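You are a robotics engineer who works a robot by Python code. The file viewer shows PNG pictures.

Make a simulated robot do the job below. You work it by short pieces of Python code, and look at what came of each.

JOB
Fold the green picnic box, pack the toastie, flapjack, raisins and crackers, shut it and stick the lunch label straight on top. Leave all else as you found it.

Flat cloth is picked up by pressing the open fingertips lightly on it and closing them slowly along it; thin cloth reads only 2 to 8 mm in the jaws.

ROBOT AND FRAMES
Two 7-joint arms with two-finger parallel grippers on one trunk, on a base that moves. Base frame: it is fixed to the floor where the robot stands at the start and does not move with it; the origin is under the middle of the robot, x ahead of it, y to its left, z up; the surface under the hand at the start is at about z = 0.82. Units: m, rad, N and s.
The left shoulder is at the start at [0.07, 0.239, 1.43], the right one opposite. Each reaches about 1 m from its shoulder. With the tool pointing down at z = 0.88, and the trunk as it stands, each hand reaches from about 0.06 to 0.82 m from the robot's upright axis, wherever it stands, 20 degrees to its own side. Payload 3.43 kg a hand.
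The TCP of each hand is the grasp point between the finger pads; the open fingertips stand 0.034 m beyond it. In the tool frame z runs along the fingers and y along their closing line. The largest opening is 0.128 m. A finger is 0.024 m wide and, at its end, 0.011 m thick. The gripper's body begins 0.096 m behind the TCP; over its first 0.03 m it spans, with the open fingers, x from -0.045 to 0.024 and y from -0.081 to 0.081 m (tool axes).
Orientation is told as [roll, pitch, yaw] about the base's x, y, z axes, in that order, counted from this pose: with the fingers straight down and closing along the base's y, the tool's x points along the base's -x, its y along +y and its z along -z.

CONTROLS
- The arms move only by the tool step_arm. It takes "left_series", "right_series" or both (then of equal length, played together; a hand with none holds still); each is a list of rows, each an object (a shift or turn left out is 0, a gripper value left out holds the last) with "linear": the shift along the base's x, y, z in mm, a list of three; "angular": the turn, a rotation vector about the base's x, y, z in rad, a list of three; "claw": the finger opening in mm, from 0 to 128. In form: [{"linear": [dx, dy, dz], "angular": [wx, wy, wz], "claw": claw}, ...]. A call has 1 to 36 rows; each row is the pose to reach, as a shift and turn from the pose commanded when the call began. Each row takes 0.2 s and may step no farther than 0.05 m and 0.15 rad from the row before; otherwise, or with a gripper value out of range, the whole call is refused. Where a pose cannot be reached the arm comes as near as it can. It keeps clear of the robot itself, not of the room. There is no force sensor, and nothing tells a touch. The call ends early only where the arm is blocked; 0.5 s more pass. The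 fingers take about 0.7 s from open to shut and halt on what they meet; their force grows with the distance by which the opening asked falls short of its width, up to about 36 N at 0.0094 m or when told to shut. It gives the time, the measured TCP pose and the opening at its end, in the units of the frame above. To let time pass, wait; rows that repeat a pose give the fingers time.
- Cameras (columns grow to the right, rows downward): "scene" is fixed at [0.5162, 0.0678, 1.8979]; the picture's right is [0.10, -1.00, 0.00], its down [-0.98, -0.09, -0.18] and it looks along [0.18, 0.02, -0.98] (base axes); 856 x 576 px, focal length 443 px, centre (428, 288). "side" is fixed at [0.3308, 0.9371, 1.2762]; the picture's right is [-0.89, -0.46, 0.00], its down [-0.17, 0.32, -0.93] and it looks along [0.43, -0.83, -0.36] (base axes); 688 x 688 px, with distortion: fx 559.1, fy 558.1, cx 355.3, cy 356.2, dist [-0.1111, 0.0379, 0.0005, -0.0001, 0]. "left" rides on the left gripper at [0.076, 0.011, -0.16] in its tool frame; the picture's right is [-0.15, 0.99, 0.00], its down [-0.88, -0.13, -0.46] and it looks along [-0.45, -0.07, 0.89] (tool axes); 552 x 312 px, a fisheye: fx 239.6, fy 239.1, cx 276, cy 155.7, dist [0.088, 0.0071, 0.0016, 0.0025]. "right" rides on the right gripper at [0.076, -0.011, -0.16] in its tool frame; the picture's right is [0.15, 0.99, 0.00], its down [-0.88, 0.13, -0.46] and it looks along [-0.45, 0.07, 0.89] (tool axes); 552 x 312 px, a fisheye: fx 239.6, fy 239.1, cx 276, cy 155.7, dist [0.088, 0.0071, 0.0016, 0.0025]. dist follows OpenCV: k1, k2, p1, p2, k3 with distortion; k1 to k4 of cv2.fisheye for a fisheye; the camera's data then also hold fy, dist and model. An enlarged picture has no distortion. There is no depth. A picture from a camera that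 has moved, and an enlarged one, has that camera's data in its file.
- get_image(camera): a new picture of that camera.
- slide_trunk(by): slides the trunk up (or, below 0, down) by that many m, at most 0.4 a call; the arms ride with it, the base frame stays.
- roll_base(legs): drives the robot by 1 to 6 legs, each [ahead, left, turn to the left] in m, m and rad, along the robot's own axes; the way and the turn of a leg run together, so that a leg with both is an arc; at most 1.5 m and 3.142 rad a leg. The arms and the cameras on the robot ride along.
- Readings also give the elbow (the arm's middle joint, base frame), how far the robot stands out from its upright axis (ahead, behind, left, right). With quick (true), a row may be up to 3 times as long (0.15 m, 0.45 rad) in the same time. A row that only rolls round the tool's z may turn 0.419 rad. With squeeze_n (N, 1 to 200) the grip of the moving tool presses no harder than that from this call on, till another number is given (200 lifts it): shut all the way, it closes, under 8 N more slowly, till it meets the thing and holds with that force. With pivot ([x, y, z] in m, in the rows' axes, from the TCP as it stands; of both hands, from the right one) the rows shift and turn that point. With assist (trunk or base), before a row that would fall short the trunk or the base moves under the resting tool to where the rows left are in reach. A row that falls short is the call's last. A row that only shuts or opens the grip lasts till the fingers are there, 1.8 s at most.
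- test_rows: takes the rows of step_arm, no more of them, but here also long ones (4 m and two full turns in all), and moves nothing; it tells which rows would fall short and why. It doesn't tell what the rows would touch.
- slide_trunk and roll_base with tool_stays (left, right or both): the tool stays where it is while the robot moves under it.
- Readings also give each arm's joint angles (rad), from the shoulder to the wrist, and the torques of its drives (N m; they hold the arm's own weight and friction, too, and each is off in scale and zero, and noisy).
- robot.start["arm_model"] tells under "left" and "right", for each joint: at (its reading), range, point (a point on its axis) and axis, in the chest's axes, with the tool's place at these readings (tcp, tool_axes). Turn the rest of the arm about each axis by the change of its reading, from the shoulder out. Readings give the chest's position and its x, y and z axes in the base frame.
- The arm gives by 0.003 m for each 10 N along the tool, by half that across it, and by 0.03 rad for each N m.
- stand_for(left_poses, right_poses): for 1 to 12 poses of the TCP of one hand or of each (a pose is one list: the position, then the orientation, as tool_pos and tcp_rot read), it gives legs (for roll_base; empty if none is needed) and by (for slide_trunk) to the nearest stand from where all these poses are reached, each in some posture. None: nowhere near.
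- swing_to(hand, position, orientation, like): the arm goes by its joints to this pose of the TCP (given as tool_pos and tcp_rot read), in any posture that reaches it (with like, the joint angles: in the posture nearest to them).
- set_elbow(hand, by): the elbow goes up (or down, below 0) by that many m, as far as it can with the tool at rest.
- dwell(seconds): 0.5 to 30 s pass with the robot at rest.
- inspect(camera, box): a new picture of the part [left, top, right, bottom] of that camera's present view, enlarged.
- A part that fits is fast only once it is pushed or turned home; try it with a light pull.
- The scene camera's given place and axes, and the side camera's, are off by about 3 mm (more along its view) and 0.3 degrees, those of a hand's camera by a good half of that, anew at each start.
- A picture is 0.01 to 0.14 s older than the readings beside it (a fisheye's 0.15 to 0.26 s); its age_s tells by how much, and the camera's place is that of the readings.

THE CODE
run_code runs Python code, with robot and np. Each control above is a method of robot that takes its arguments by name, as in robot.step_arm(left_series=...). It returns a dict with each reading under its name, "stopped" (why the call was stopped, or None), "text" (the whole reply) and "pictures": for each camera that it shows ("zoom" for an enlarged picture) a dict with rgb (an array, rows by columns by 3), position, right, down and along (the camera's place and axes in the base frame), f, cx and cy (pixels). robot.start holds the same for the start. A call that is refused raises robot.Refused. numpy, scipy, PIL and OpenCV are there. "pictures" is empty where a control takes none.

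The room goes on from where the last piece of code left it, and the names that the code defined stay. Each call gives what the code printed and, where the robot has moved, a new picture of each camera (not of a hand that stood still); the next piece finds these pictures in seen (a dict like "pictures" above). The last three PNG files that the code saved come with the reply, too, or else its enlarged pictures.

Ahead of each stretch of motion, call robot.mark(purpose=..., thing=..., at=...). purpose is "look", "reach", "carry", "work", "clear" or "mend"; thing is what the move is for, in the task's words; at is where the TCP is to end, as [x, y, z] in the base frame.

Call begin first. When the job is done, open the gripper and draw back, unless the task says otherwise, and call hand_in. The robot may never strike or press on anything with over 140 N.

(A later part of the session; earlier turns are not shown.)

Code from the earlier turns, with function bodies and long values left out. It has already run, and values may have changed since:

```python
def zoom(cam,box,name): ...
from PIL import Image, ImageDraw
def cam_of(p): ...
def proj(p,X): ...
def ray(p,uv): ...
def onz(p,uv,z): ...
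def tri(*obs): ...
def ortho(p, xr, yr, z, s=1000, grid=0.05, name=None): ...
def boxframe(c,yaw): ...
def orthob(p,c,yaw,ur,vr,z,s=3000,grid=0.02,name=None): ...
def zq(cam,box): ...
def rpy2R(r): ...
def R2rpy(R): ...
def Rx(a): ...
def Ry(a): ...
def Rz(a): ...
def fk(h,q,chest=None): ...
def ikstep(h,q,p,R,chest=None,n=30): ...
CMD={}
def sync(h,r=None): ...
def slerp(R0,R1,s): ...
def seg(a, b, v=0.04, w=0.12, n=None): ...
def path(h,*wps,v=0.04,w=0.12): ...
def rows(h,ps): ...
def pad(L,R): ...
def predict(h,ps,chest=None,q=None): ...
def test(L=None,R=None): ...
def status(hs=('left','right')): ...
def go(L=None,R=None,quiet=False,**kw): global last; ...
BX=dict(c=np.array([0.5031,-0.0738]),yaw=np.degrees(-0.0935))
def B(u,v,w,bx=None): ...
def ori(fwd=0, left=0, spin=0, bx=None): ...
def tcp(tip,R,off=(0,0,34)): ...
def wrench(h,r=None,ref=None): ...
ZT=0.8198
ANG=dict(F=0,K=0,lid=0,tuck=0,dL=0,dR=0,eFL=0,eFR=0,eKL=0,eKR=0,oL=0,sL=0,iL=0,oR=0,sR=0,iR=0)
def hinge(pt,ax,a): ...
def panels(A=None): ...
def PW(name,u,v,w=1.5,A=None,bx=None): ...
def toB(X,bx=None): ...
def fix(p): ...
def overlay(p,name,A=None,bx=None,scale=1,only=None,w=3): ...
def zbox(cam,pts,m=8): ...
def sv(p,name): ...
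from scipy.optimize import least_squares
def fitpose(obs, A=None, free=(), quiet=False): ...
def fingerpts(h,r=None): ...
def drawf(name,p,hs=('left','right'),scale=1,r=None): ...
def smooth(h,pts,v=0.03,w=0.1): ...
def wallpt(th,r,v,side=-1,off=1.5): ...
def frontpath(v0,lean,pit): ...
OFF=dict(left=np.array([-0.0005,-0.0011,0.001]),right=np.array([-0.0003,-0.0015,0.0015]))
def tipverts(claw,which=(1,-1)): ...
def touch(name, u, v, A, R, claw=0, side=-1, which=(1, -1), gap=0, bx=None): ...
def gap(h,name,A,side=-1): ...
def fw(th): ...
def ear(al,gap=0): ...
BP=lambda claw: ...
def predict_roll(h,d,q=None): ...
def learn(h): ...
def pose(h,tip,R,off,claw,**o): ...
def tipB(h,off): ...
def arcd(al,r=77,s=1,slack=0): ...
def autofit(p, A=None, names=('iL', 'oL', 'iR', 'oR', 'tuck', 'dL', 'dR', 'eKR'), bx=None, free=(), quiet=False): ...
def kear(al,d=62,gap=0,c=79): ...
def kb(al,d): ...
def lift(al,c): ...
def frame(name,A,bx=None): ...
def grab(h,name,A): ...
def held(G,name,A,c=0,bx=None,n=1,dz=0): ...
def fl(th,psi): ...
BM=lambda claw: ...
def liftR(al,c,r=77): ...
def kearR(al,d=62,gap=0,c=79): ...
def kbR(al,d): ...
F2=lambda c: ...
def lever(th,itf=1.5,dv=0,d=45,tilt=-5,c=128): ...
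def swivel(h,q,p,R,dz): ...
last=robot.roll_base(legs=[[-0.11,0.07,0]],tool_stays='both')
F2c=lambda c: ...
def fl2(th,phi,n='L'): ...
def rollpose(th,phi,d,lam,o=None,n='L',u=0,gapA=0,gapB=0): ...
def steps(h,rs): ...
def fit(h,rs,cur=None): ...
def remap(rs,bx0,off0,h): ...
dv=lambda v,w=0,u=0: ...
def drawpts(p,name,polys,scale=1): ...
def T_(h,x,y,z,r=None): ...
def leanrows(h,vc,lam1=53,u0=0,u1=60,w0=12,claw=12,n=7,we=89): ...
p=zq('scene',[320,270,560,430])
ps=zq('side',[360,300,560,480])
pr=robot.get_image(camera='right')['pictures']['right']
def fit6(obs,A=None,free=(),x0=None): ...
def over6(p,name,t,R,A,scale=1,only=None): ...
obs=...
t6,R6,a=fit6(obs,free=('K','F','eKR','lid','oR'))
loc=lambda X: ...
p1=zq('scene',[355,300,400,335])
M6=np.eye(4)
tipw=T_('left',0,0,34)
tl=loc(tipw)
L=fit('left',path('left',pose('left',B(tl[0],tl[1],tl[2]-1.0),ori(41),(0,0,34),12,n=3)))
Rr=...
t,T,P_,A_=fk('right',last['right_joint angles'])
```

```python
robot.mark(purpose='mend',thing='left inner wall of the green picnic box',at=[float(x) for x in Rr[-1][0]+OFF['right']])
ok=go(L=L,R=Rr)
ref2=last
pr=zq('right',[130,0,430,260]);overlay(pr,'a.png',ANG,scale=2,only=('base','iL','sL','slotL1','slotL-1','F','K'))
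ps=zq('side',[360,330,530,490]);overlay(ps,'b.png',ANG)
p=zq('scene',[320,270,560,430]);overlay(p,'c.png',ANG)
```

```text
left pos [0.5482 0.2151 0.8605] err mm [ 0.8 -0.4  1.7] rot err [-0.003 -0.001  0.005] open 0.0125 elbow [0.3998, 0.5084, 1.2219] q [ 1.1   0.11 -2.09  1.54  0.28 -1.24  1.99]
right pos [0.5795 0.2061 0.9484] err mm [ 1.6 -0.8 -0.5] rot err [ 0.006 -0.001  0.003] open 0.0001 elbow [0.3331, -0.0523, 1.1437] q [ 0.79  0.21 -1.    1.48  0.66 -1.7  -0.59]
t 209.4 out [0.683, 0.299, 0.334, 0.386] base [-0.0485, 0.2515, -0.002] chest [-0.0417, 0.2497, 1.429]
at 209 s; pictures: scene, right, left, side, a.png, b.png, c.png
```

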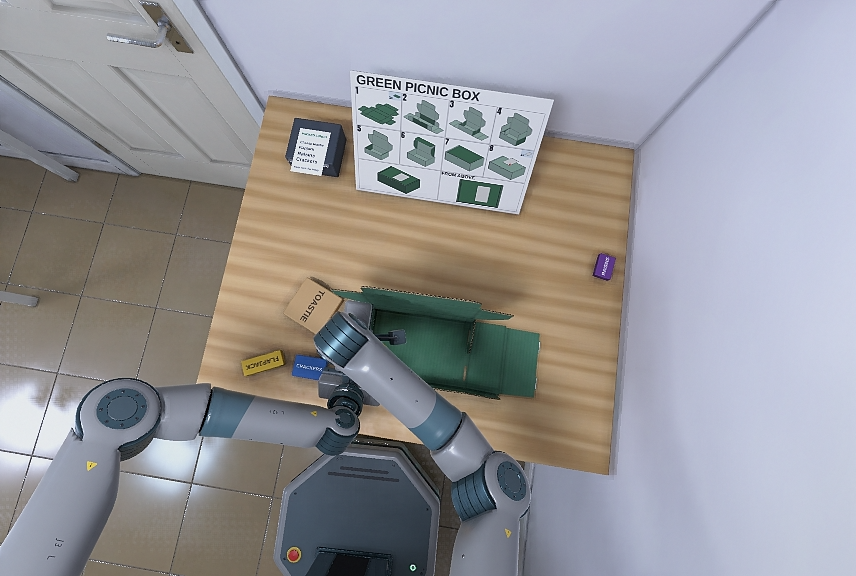

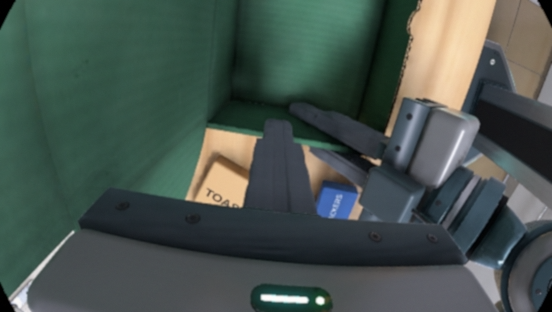

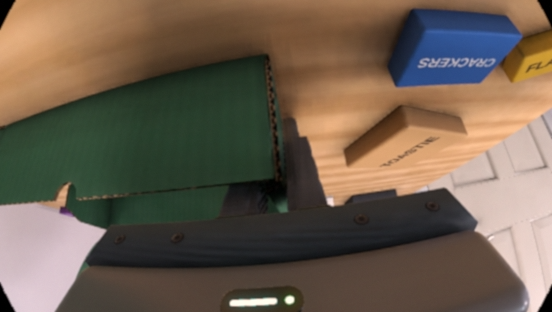

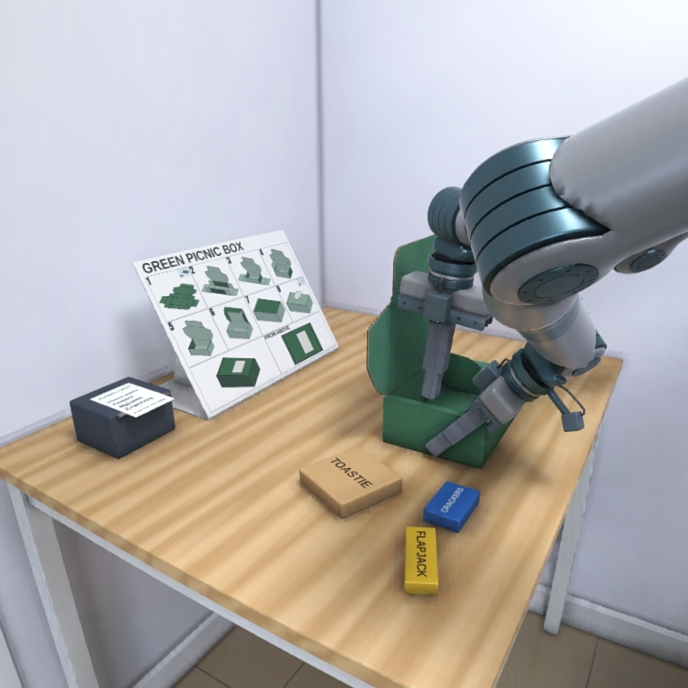

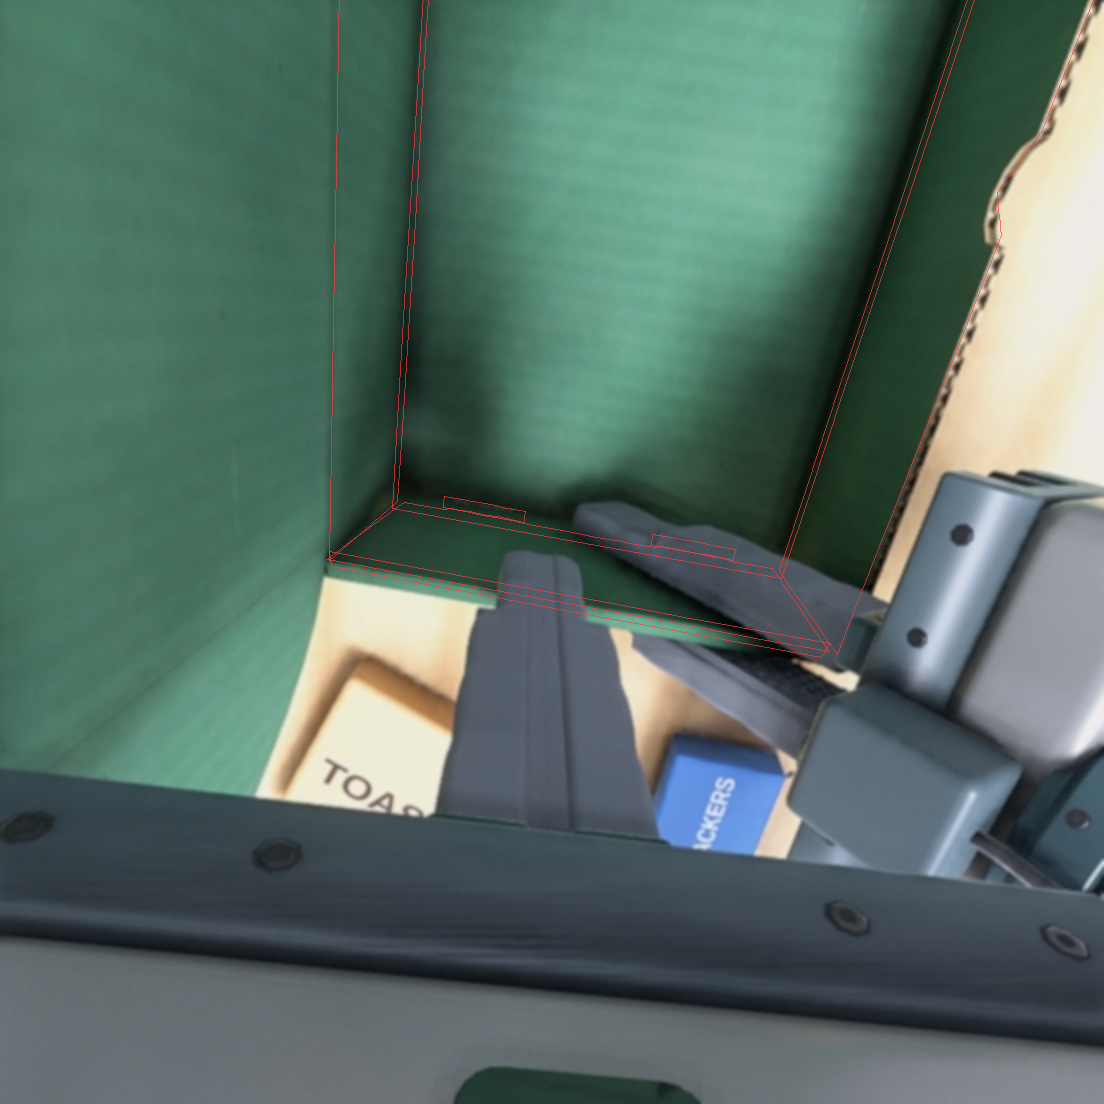

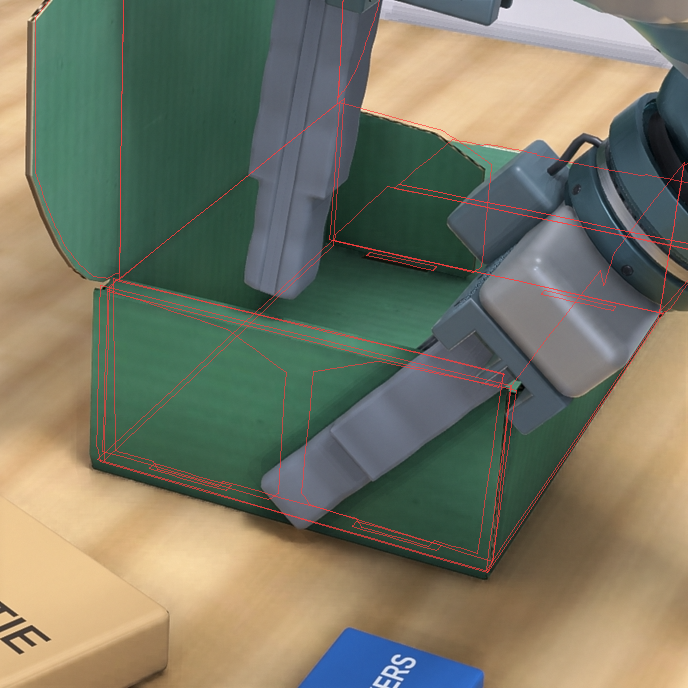

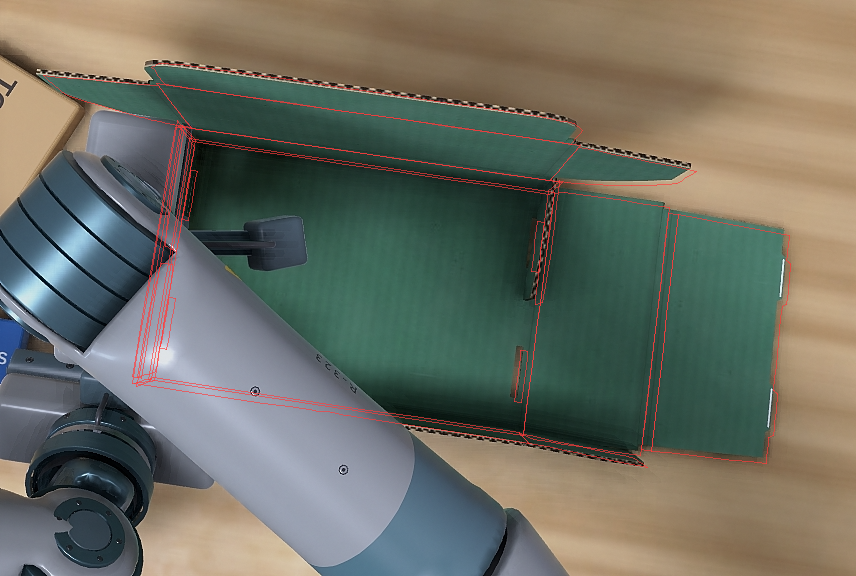

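```python
pr=zq('right',[225,80,305,140])
def bright(p,name,g=0.55,k=1.4,scale=1):
    im=np.clip((p['rgb']/255.)**g*k,0,1);I=Image.fromarray((im*255).astype(np.uint8));I.resize((I.width*scale,I.height*scale),Image.BICUBIC).save(name)
bright(pr,'a.png',scale=2)
obs=[(ps,'oL',83,133,0,91,453),(ps,'oL',83,204.7,0,95,289),(ps,'oL',-81,126,0,487,579),(ps,'base',80.2,-123.2,3,331,240),(p,'iR',76,-287.3,3,784,228),(p,'iR',-76,-287.3,3,759,456),(p,'oR',83,-204.7,3,664,203),(p,'dL',289,183.3,1.5,37,71),(p,'dR',289,-183.3,1.5,691,164)]
bx,a=fitpose(obs,free=('oL','lid'))
pz=zq('side',[375,385,425,435]);sv(pz,'b.png')
```

```text
{'c': array([0.5678, 0.0937]), 'yaw': np.float64(-2.376040081742187)} {'oL': np.float64(91.7), 'lid': np.float64(-1.3)} res [0.4 0.5 1.3 3.1 1.3 2.8 0.  0.9 1.1]
at 209 s; pictures: a.png, b.png
```

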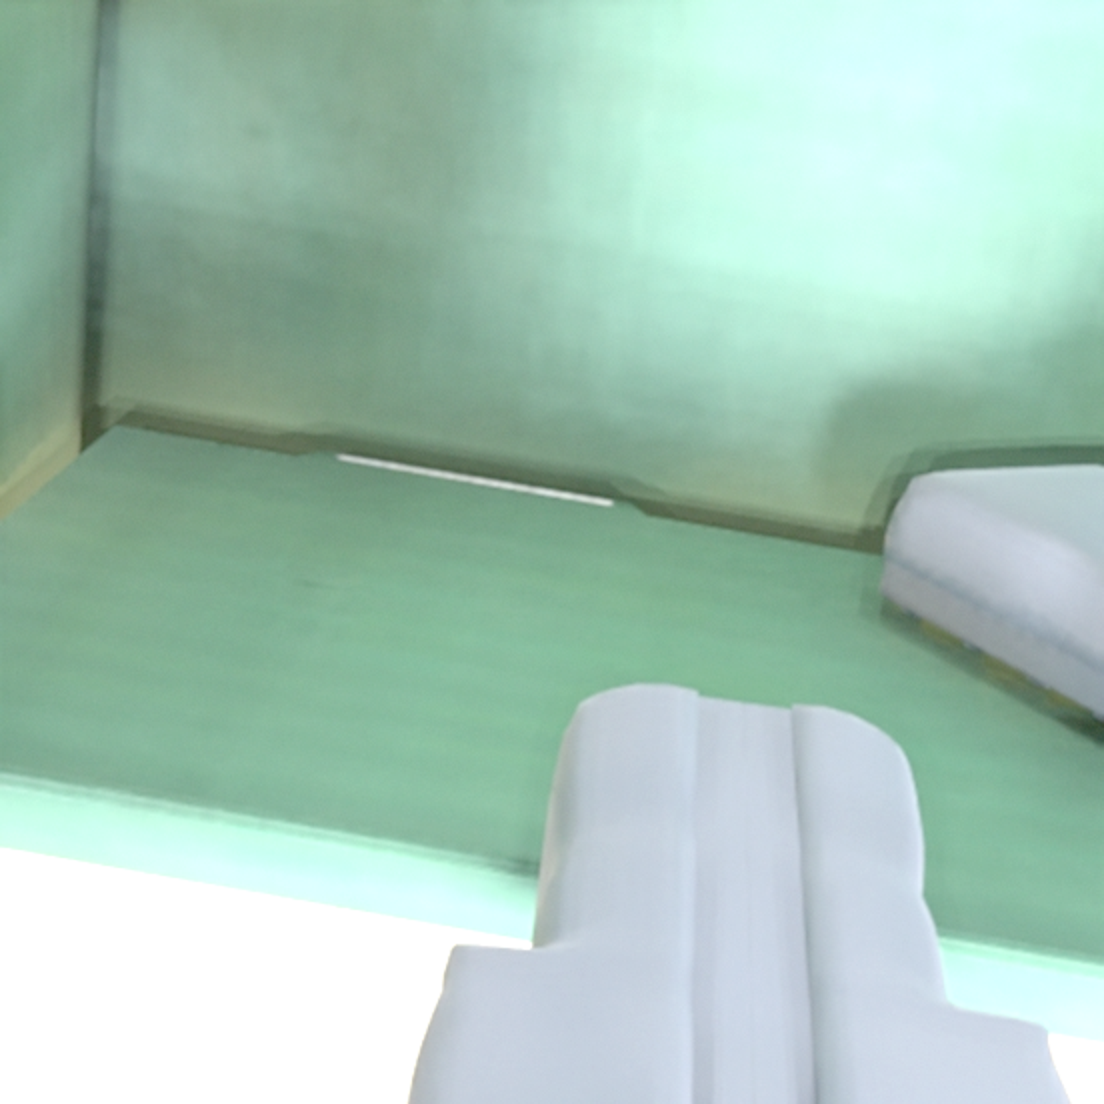

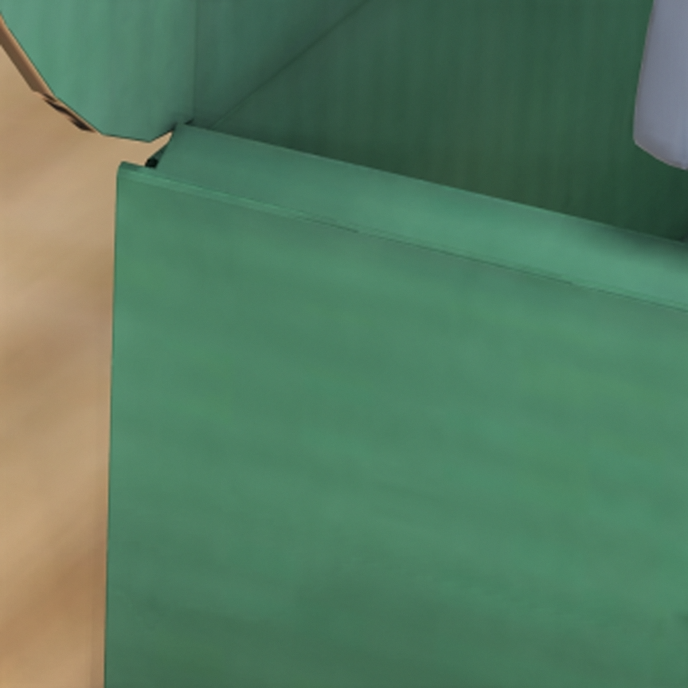

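```python
BX.update(bx);learn('right')
print('left tip',toB(T_('left',0,0,34)),'right',toB(T_('right',0,0,34)))
p0=CMD['left'][0].copy()
L=path('left',(p0+dv(1.2),None,0,dict(n=1)),(p0+dv(1.2),None,0,dict(n=1)),(p0+dv(1.0),None,8.9,dict(n=1)))
robot.mark(purpose='work',thing='left inner wall and its tabs',at=[float(x) for x in L[-1][0]+OFF['left']])
ok=go(L=L)
pr=zq('right',[225,80,305,140]);bright(pr,'a.png')
Rr=path('right',pose('right',B(8,121,88),ori(6.5,0,90),(0,0,34),0,n=1),pose('right',B(8,121,70.5),ori(6.5,0,90),(0,0,34),0,n=3))
robot.mark(purpose='work',thing='top of the left inner wall',at=[float(x) for x in Rr[-1][0]+OFF['right']+[0,0,0.012]])
ok=go(R=Rr)
print('right tip',toB(T_('right',0,0,34)),wrench('right',ref=ref2),wrench('left',ref=ref2))
pr=zq('right',[225,80,305,140]);bright(pr,'b.png')
pz=zq('side',[375,385,425,435]);sv(pz,'c.png')
```

```text
left tip [ -2.3173 120.3087  15.0717] right [ 10.8558 112.9624  94.8213]
left pos [0.5483 0.2155 0.8603] err mm [ 0.9 -1.   1.5] rot err [ 0.004 -0.001  0.003] open 0.0095 elbow [0.3998, 0.5084, 1.2219] q [ 1.1   0.11 -2.09  1.54  0.28 -1.24  1.99]
t 210.8 out [0.683, 0.299, 0.334, 0.386] base [-0.0485, 0.2515, -0.002] chest [-0.0416, 0.2498, 1.429]
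right pos [0.5781 0.2156 0.9378] err mm [ 2.7  0.3 13.2] rot err [ 0.004 -0.007  0.002] open 0.0001 elbow [0.3318, -0.0421, 1.1411] q [ 0.78  0.19 -1.01  1.44  0.65 -1.67 -0.6 ]
t 212.2 out [0.68, 0.299, 0.334, 0.378] base [-0.0485, 0.2515, -0.002] chest [-0.0438, 0.2511, 1.4314]
right tip [  9.2643 122.3598  84.2448] [  2.9889   5.1639 -27.3365] [-2.1001  0.3281  1.1622]
at 212 s; pictures: scene, right, left, side, a.png, b.png, c.png
```

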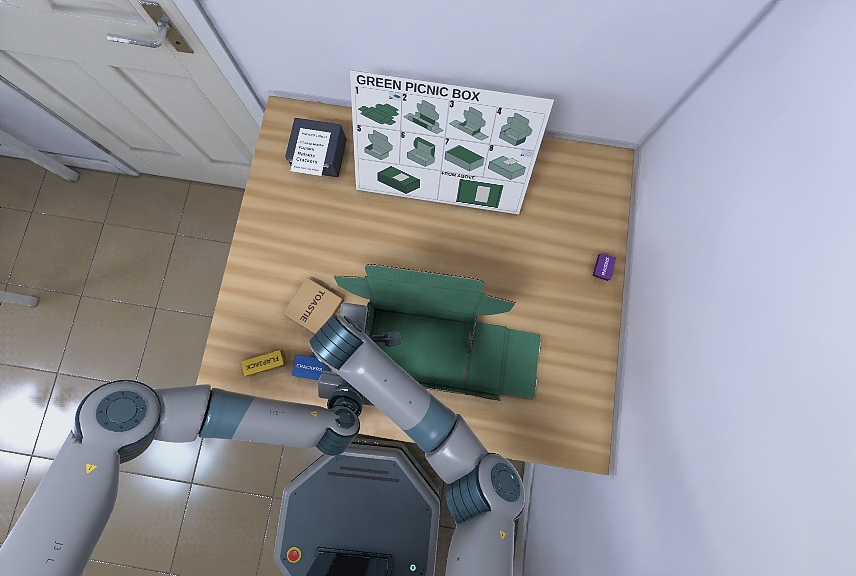

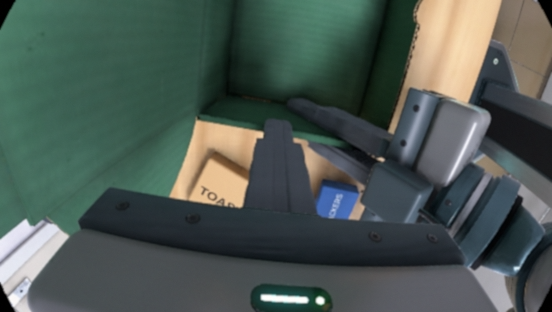

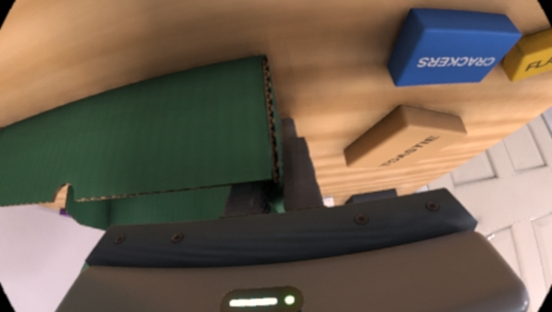

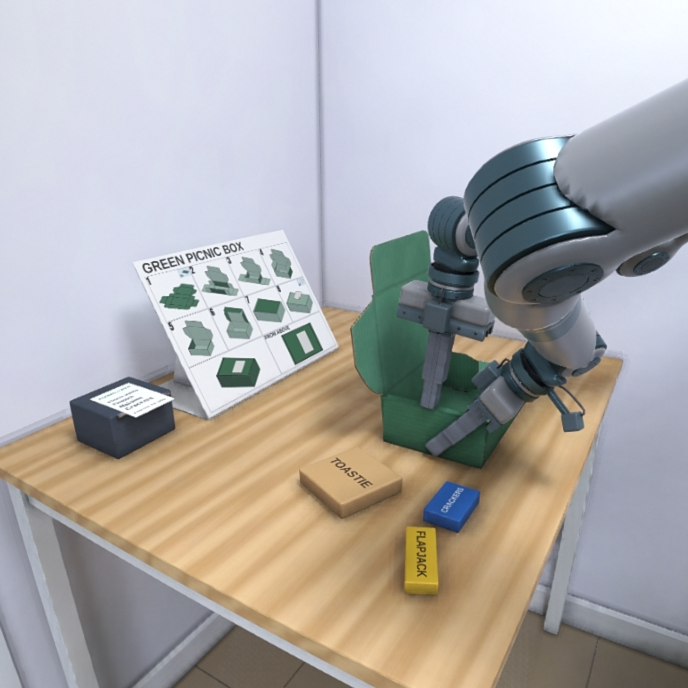

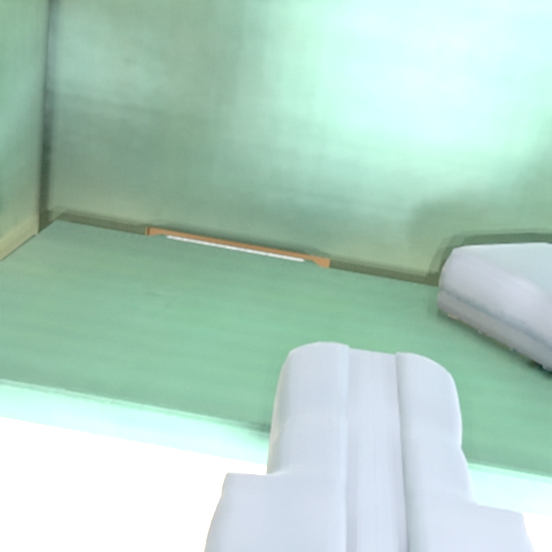

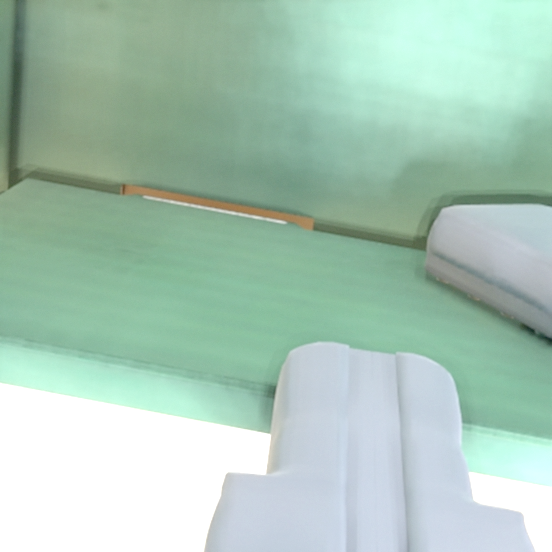

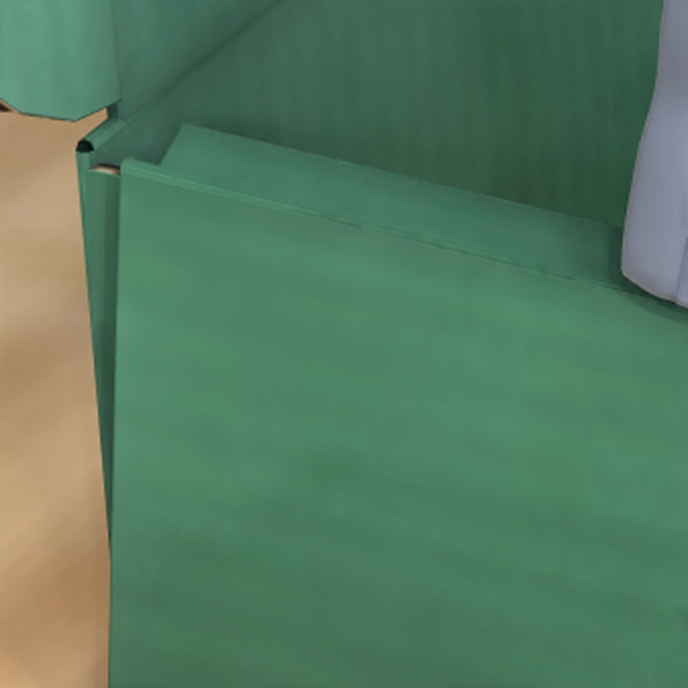

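```python
Rr=path('right',(CMD['right'][0]+dv(-0.5,-7,-0.7),None,0,dict(n=2)))
robot.mark(purpose='work',thing='top of the left inner wall',at=[0.578,0.2156,0.936])
ok=go(R=Rr)
print('right tip',toB(T_('right',0,0,34)),wrench('right',ref=ref2),wrench('left',ref=ref2));status(['left'])
pr=zq('right',[230,85,285,115]);bright(pr,'b.png',scale=2)
pz=zq('side',[375,385,425,435]);sv(pz,'c.png')
```

```text
right pos [0.5773 0.2151 0.9369] err mm [ 2.6  0.3 19.3] rot err [ 0.004 -0.011 -0.   ] open 0.0001 elbow [0.3318, -0.0421, 1.1411] q [ 0.78  0.19 -1.01  1.44  0.64 -1.66 -0.6 ]
t 212.9 out [0.68, 0.299, 0.334, 0.377] base [-0.0485, 0.2515, -0.002] chest [-0.0475, 0.2495, 1.4295]
right tip [  8.621  121.8188  83.3613] [  2.8095   7.1171 -39.5739] [-3.5097  1.1801  3.2582]
left pos [0.5483 0.2156 0.8603] err mm [ 0.9 -0.9  1.5] rot err [-0.    -0.001  0.002] open 0.0093 elbow [0.4008, 0.5087, 1.2219] q [ 1.1   0.11 -2.09  1.52  0.28 -1.22  1.98]
t 212.9 out [0.68, 0.299, 0.334, 0.377] base [-0.0485, 0.2515, -0.002] chest [-0.0475, 0.2495, 1.4295]
at 214 s; pictures: scene, side, b.png, c.png
```

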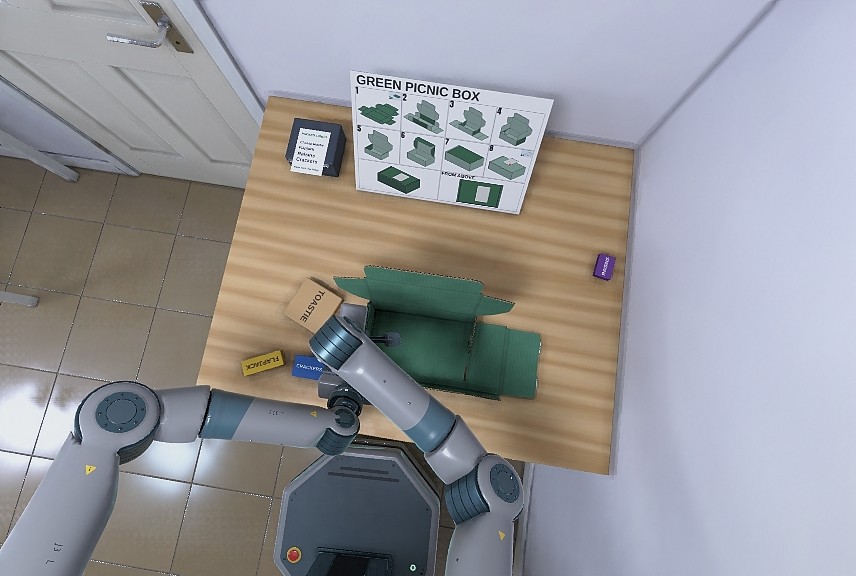

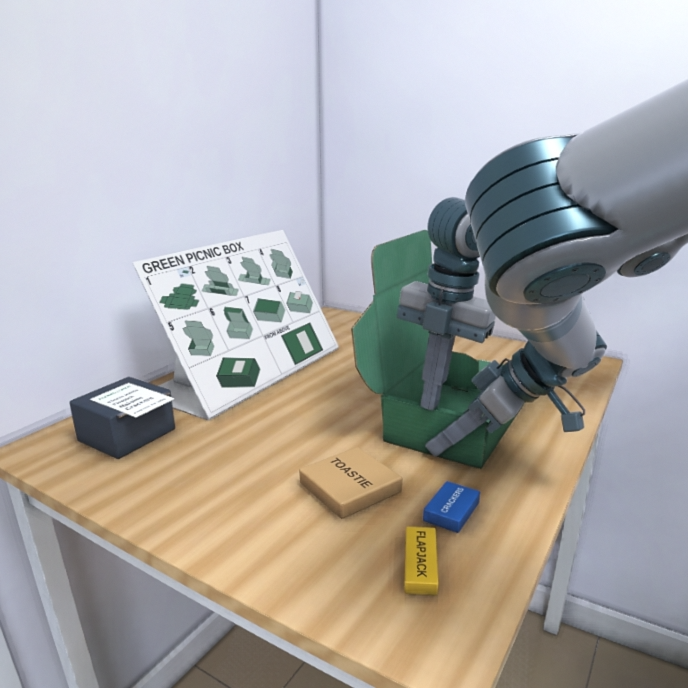

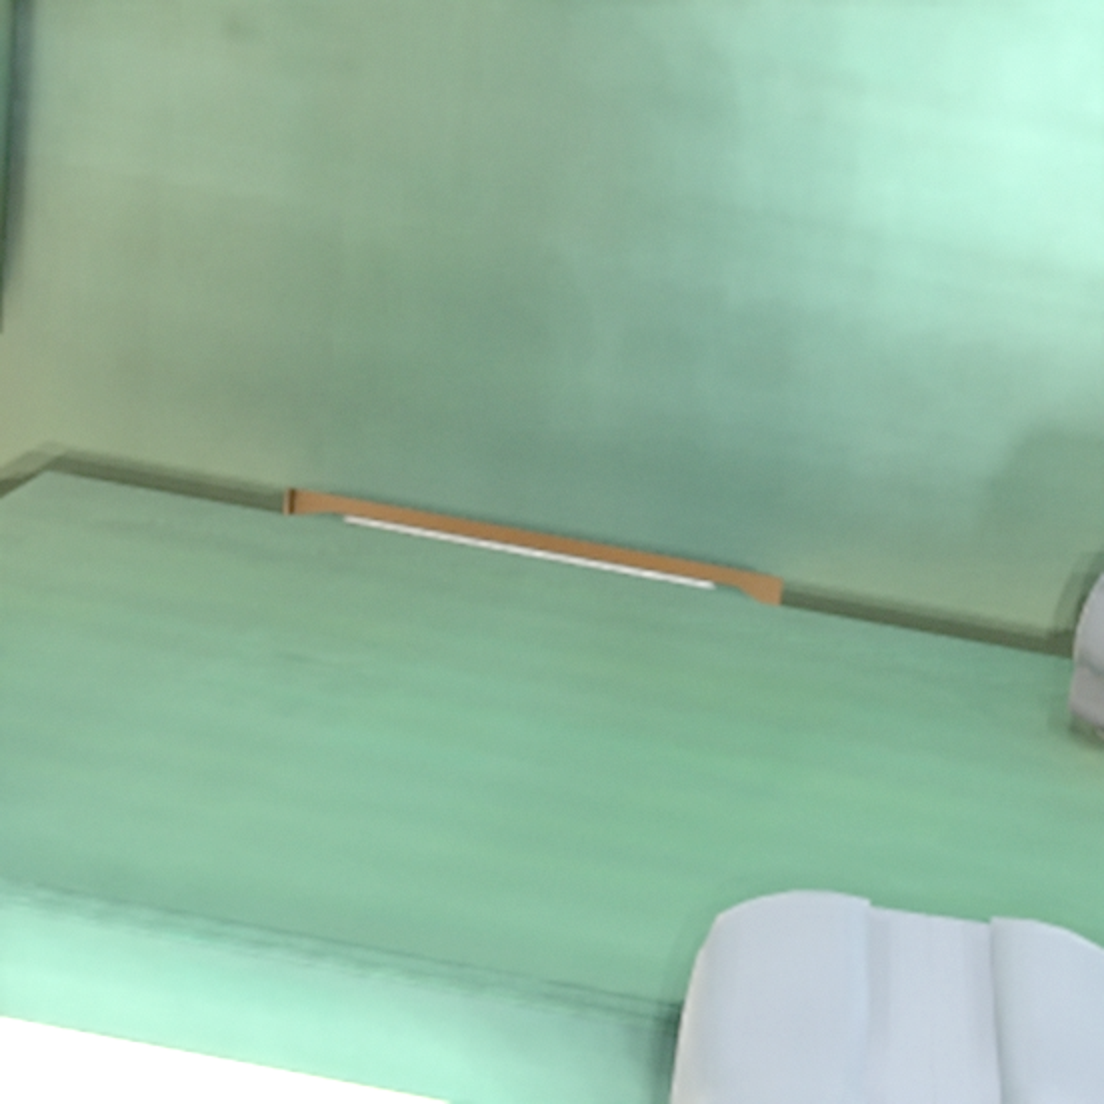

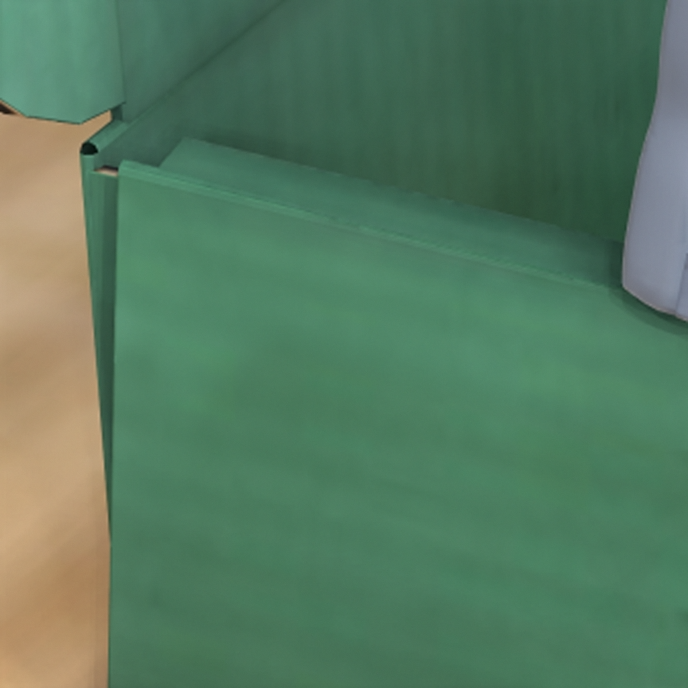

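```python
Rr=path('right',pose('right',B(8,120,88),ori(6.5,0,90),(0,0,34),0,n=1),pose('right',B(6,100,108),ori(6.5,0,90),(0,0,34),0,n=1),pose('right',B(4,70,112),ori(6.5,0,85),(0,0,34),0,n=1))
L=path('left',(CMD['left'][0],None,8.9,dict(n=2)),(CMD['left'][0]+dv(-1.5),None,17,dict(n=1)))
robot.mark(purpose='work',thing='tabs of the left inner wall (check that they hold)',at=[float(x) for x in Rr[-1][0]+OFF['right']])
ok=go(L=L,R=Rr)
pr=zq('right',[225,95,345,175]);bright(pr,'b.png',scale=2)
pz=zq('side',[375,385,425,435]);sv(pz,'c.png')
```

```text
left pos [0.5495 0.214  0.86  ] err mm [ 2.1 -1.   1.2] rot err [-0.003  0.004 -0.001] open 0.0174 elbow [0.3967, 0.5057, 1.2223] q [ 1.1   0.11 -2.09  1.53  0.28 -1.23  1.98]
right pos [0.5706 0.1631 0.965 ] err mm [ 1.3 -1.4 -1.1] rot err [0.004 0.    0.001] open 0.0001 elbow [0.3251, -0.0897, 1.1422] q [ 0.76  0.3  -0.95  1.59  0.69 -1.75 -0.52]
t 215.8 out [0.674, 0.299, 0.333, 0.422] base [-0.0485, 0.2515, -0.002] chest [-0.0426, 0.2494, 1.4302]
at 216 s; pictures: scene, right, left, side, b.png, c.png
```

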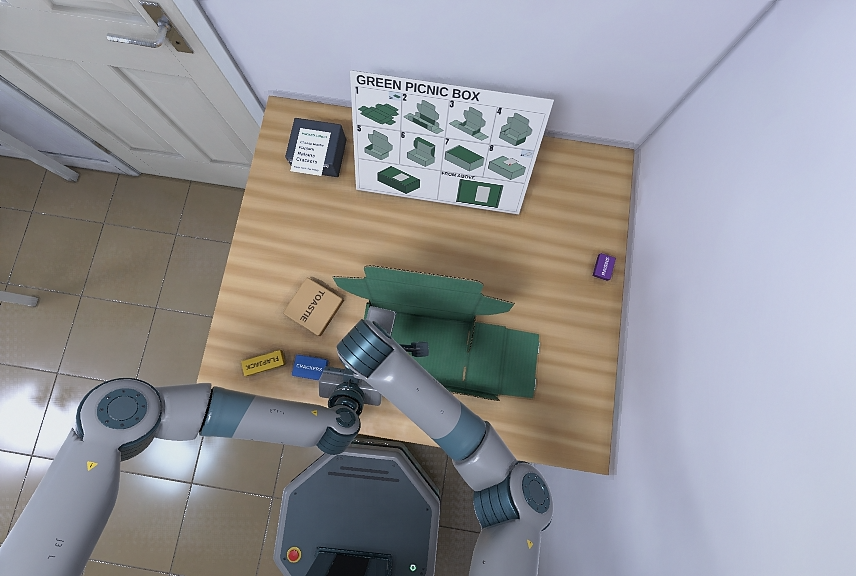

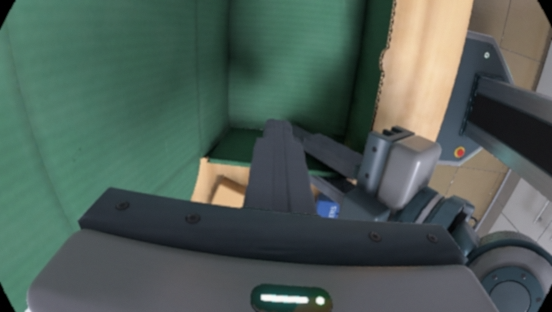

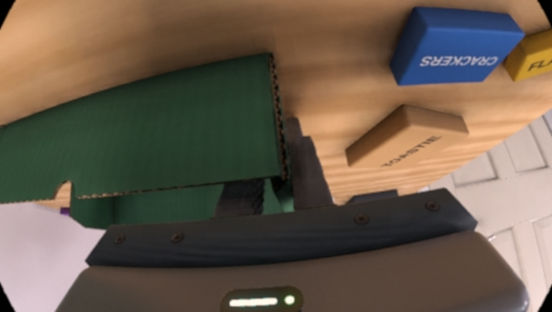

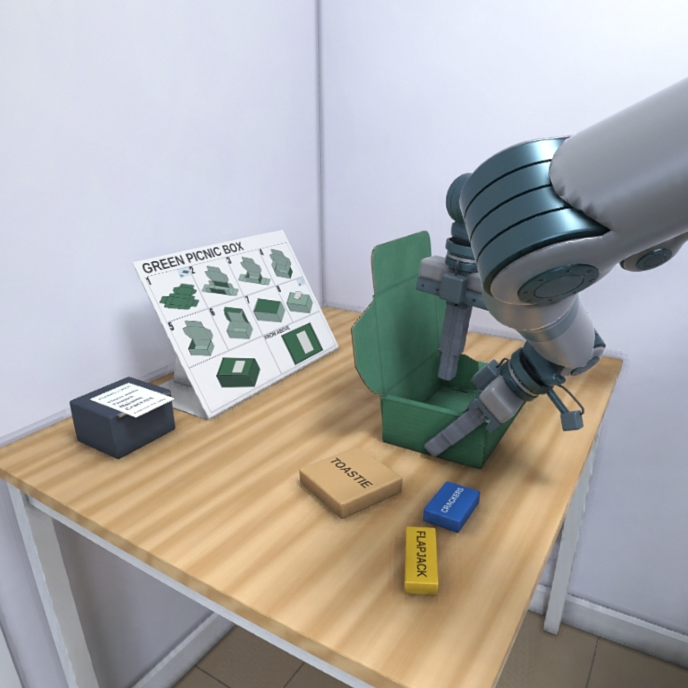

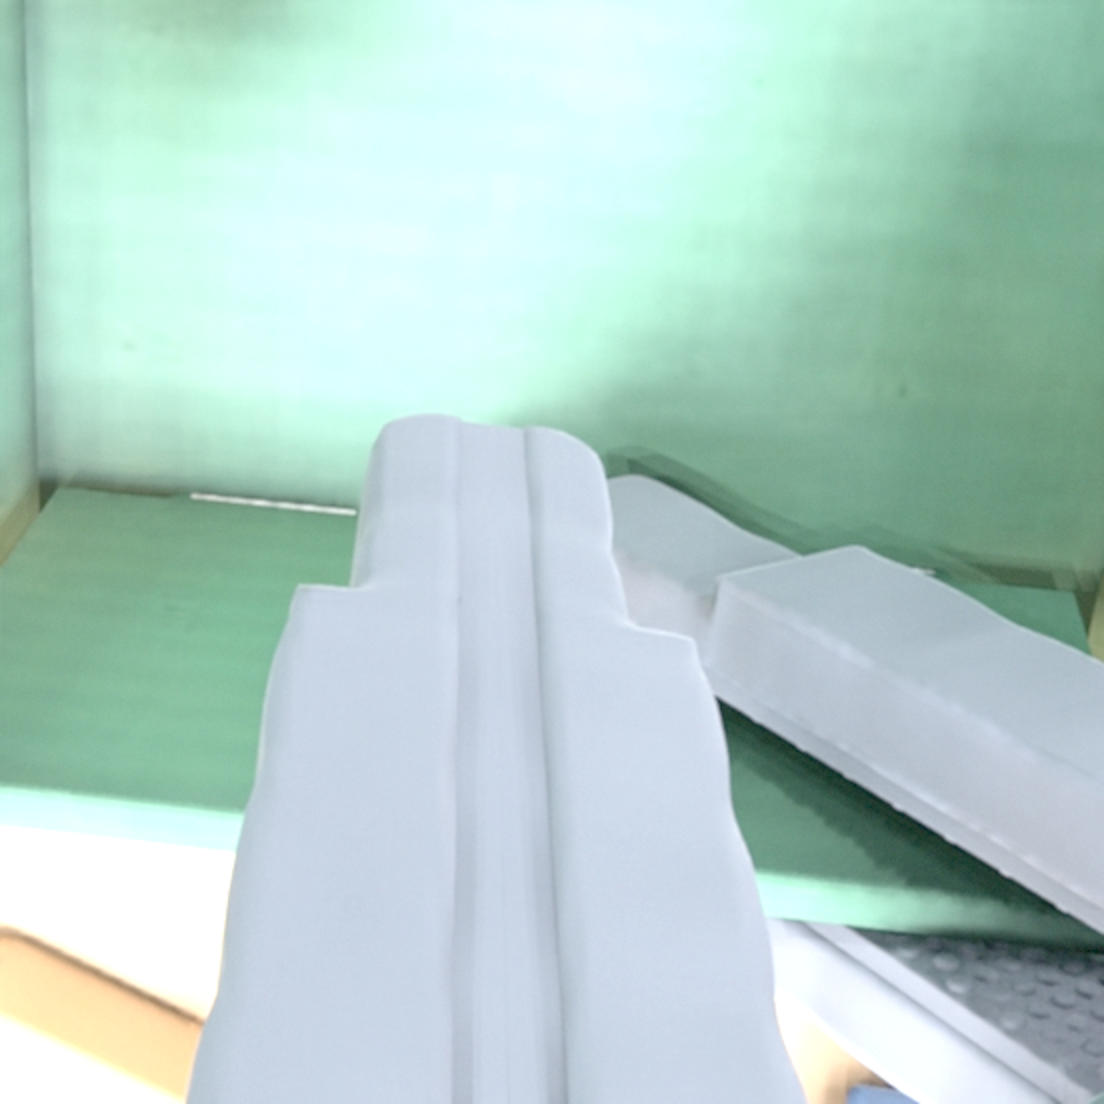

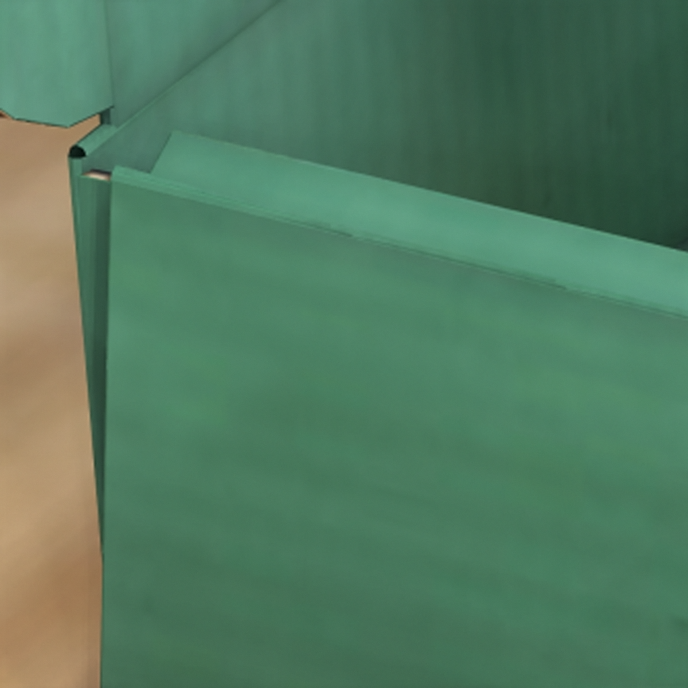

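```python
for px,w in(((192,496),4),((355,511),4),((60,487),6),((1072,591),6),((38,480),3),((0,787),83),((0,822),81)):
    print(px,np.round(toB(onz(pr,(px[0]/2,px[1]/2),ZT+w/1000)).ravel(),1))
print('left pads',tipB('left',BM(17.4)),tipB('left',BP(17.4)))
overlay(pr,'a.png',dict(ANG,oL=89,sL=73,iL=107,K=83),scale=2,only=('base','iL','slotL1','slotL-1','sL'))
pl=zq('left',[230,40,330,220]);bright(pl,'b.png',scale=2,g=0.7,k=1.3)
```

```text
(192, 496) [ 56.1 110.5   4. ]
(355, 511) [ 31.  110.4   4. ]
(60, 487) [ 76.1 110.4   6. ]
(1072, 591) [-76. 111.   6.]
(38, 480) [ 80.4 110.8   3. ]
(0, 787) [ 61.7 119.7  83. ]
(0, 822) [ 62.5 125.8  81. ]
left pads [ -1.1909 110.4309  14.4866] [ -1.0144 127.8299  14.4339]
at 216 s; pictures: a.png, b.png
```

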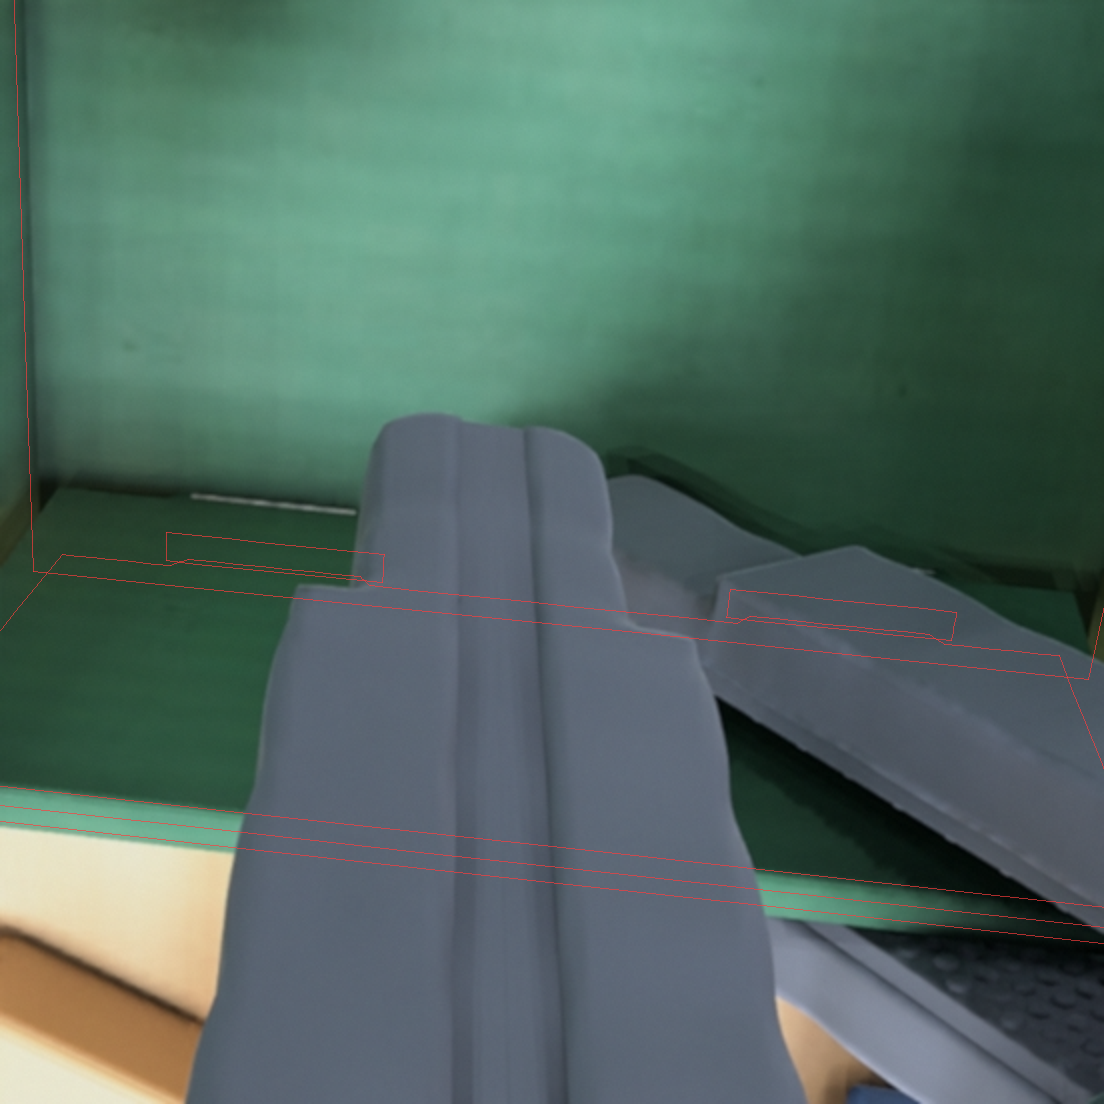

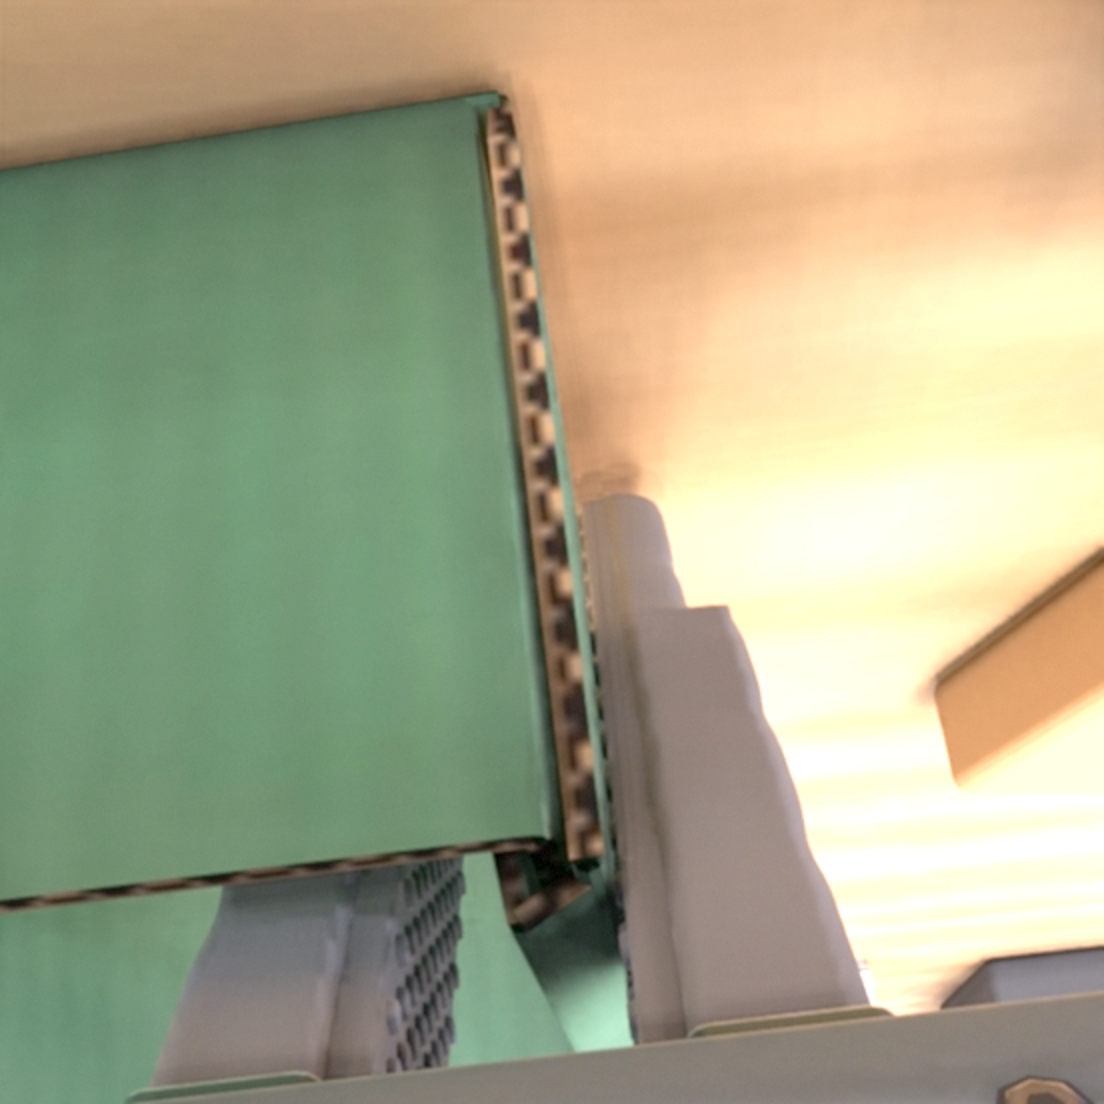

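```python
learn('right');ref3=last
p0=CMD['left'][0].copy()
L=path('left',(p0+dv(2.0),None,0,dict(n=1)),(p0+dv(2.0),None,0,dict(n=2)),(p0+dv(1.8),None,8.9,dict(n=1)))
Rp=ori(6.5,11,90)
Rr=fit('right',path('right',pose('right',B(7,112,102),ori(6.5,8,90),(0,0,34),0,n=2),pose('right',B(8,120,90),Rp,(0,0,34),0,n=2)))
print(len(L),len(Rr))
robot.mark(purpose='mend',thing='left inner wall and its tabs',at=[float(x) for x in Rr[-1][0]+OFF['right']])
ok=go(L=L,R=Rr)
pr=zq('right',[215,60,335,160]);bright(pr,'a.png')
pl=zq('left',[255,165,305,215]);bright(pl,'b.png',g=0.7,k=1.3)
print('right tip',toB(T_('right',0,0,34)),'left pads',tipB('left',BM(9.4)),tipB('left',BP(9.4)))
pz=zq('side',[375,385,425,435]);sv(pz,'c.png')
```

```text
4 4
left pos [0.5495 0.2163 0.8576] err mm [ 2.1 -0.5 -1.2] rot err [ 0.001 -0.     0.001] open 0.0092 elbow [0.3958, 0.5103, 1.22] q [ 1.1   0.11 -2.09  1.53  0.28 -1.23  1.98]
right pos [0.5754 0.2081 0.9429] err mm [ 0.  -0.3 -1.1] rot err [ 0.002 -0.003  0.002] open 0.0001 elbow [0.3113, -0.0791, 1.1261] q [ 0.72  0.27 -0.92  1.54  0.74 -1.56 -0.64]
t 217.8 out [0.677, 0.299, 0.334, 0.413] base [-0.0485, 0.2515, -0.002] chest [-0.0427, 0.2495, 1.4302]
right tip [  6.7253 121.1337  89.962 ] left pads [ -1.1325 116.8872  12.1421] [ -1.0552 126.2869  12.1563]
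at 218 s; pictures: scene, right, left, side, a.png, b.png, c.png
```

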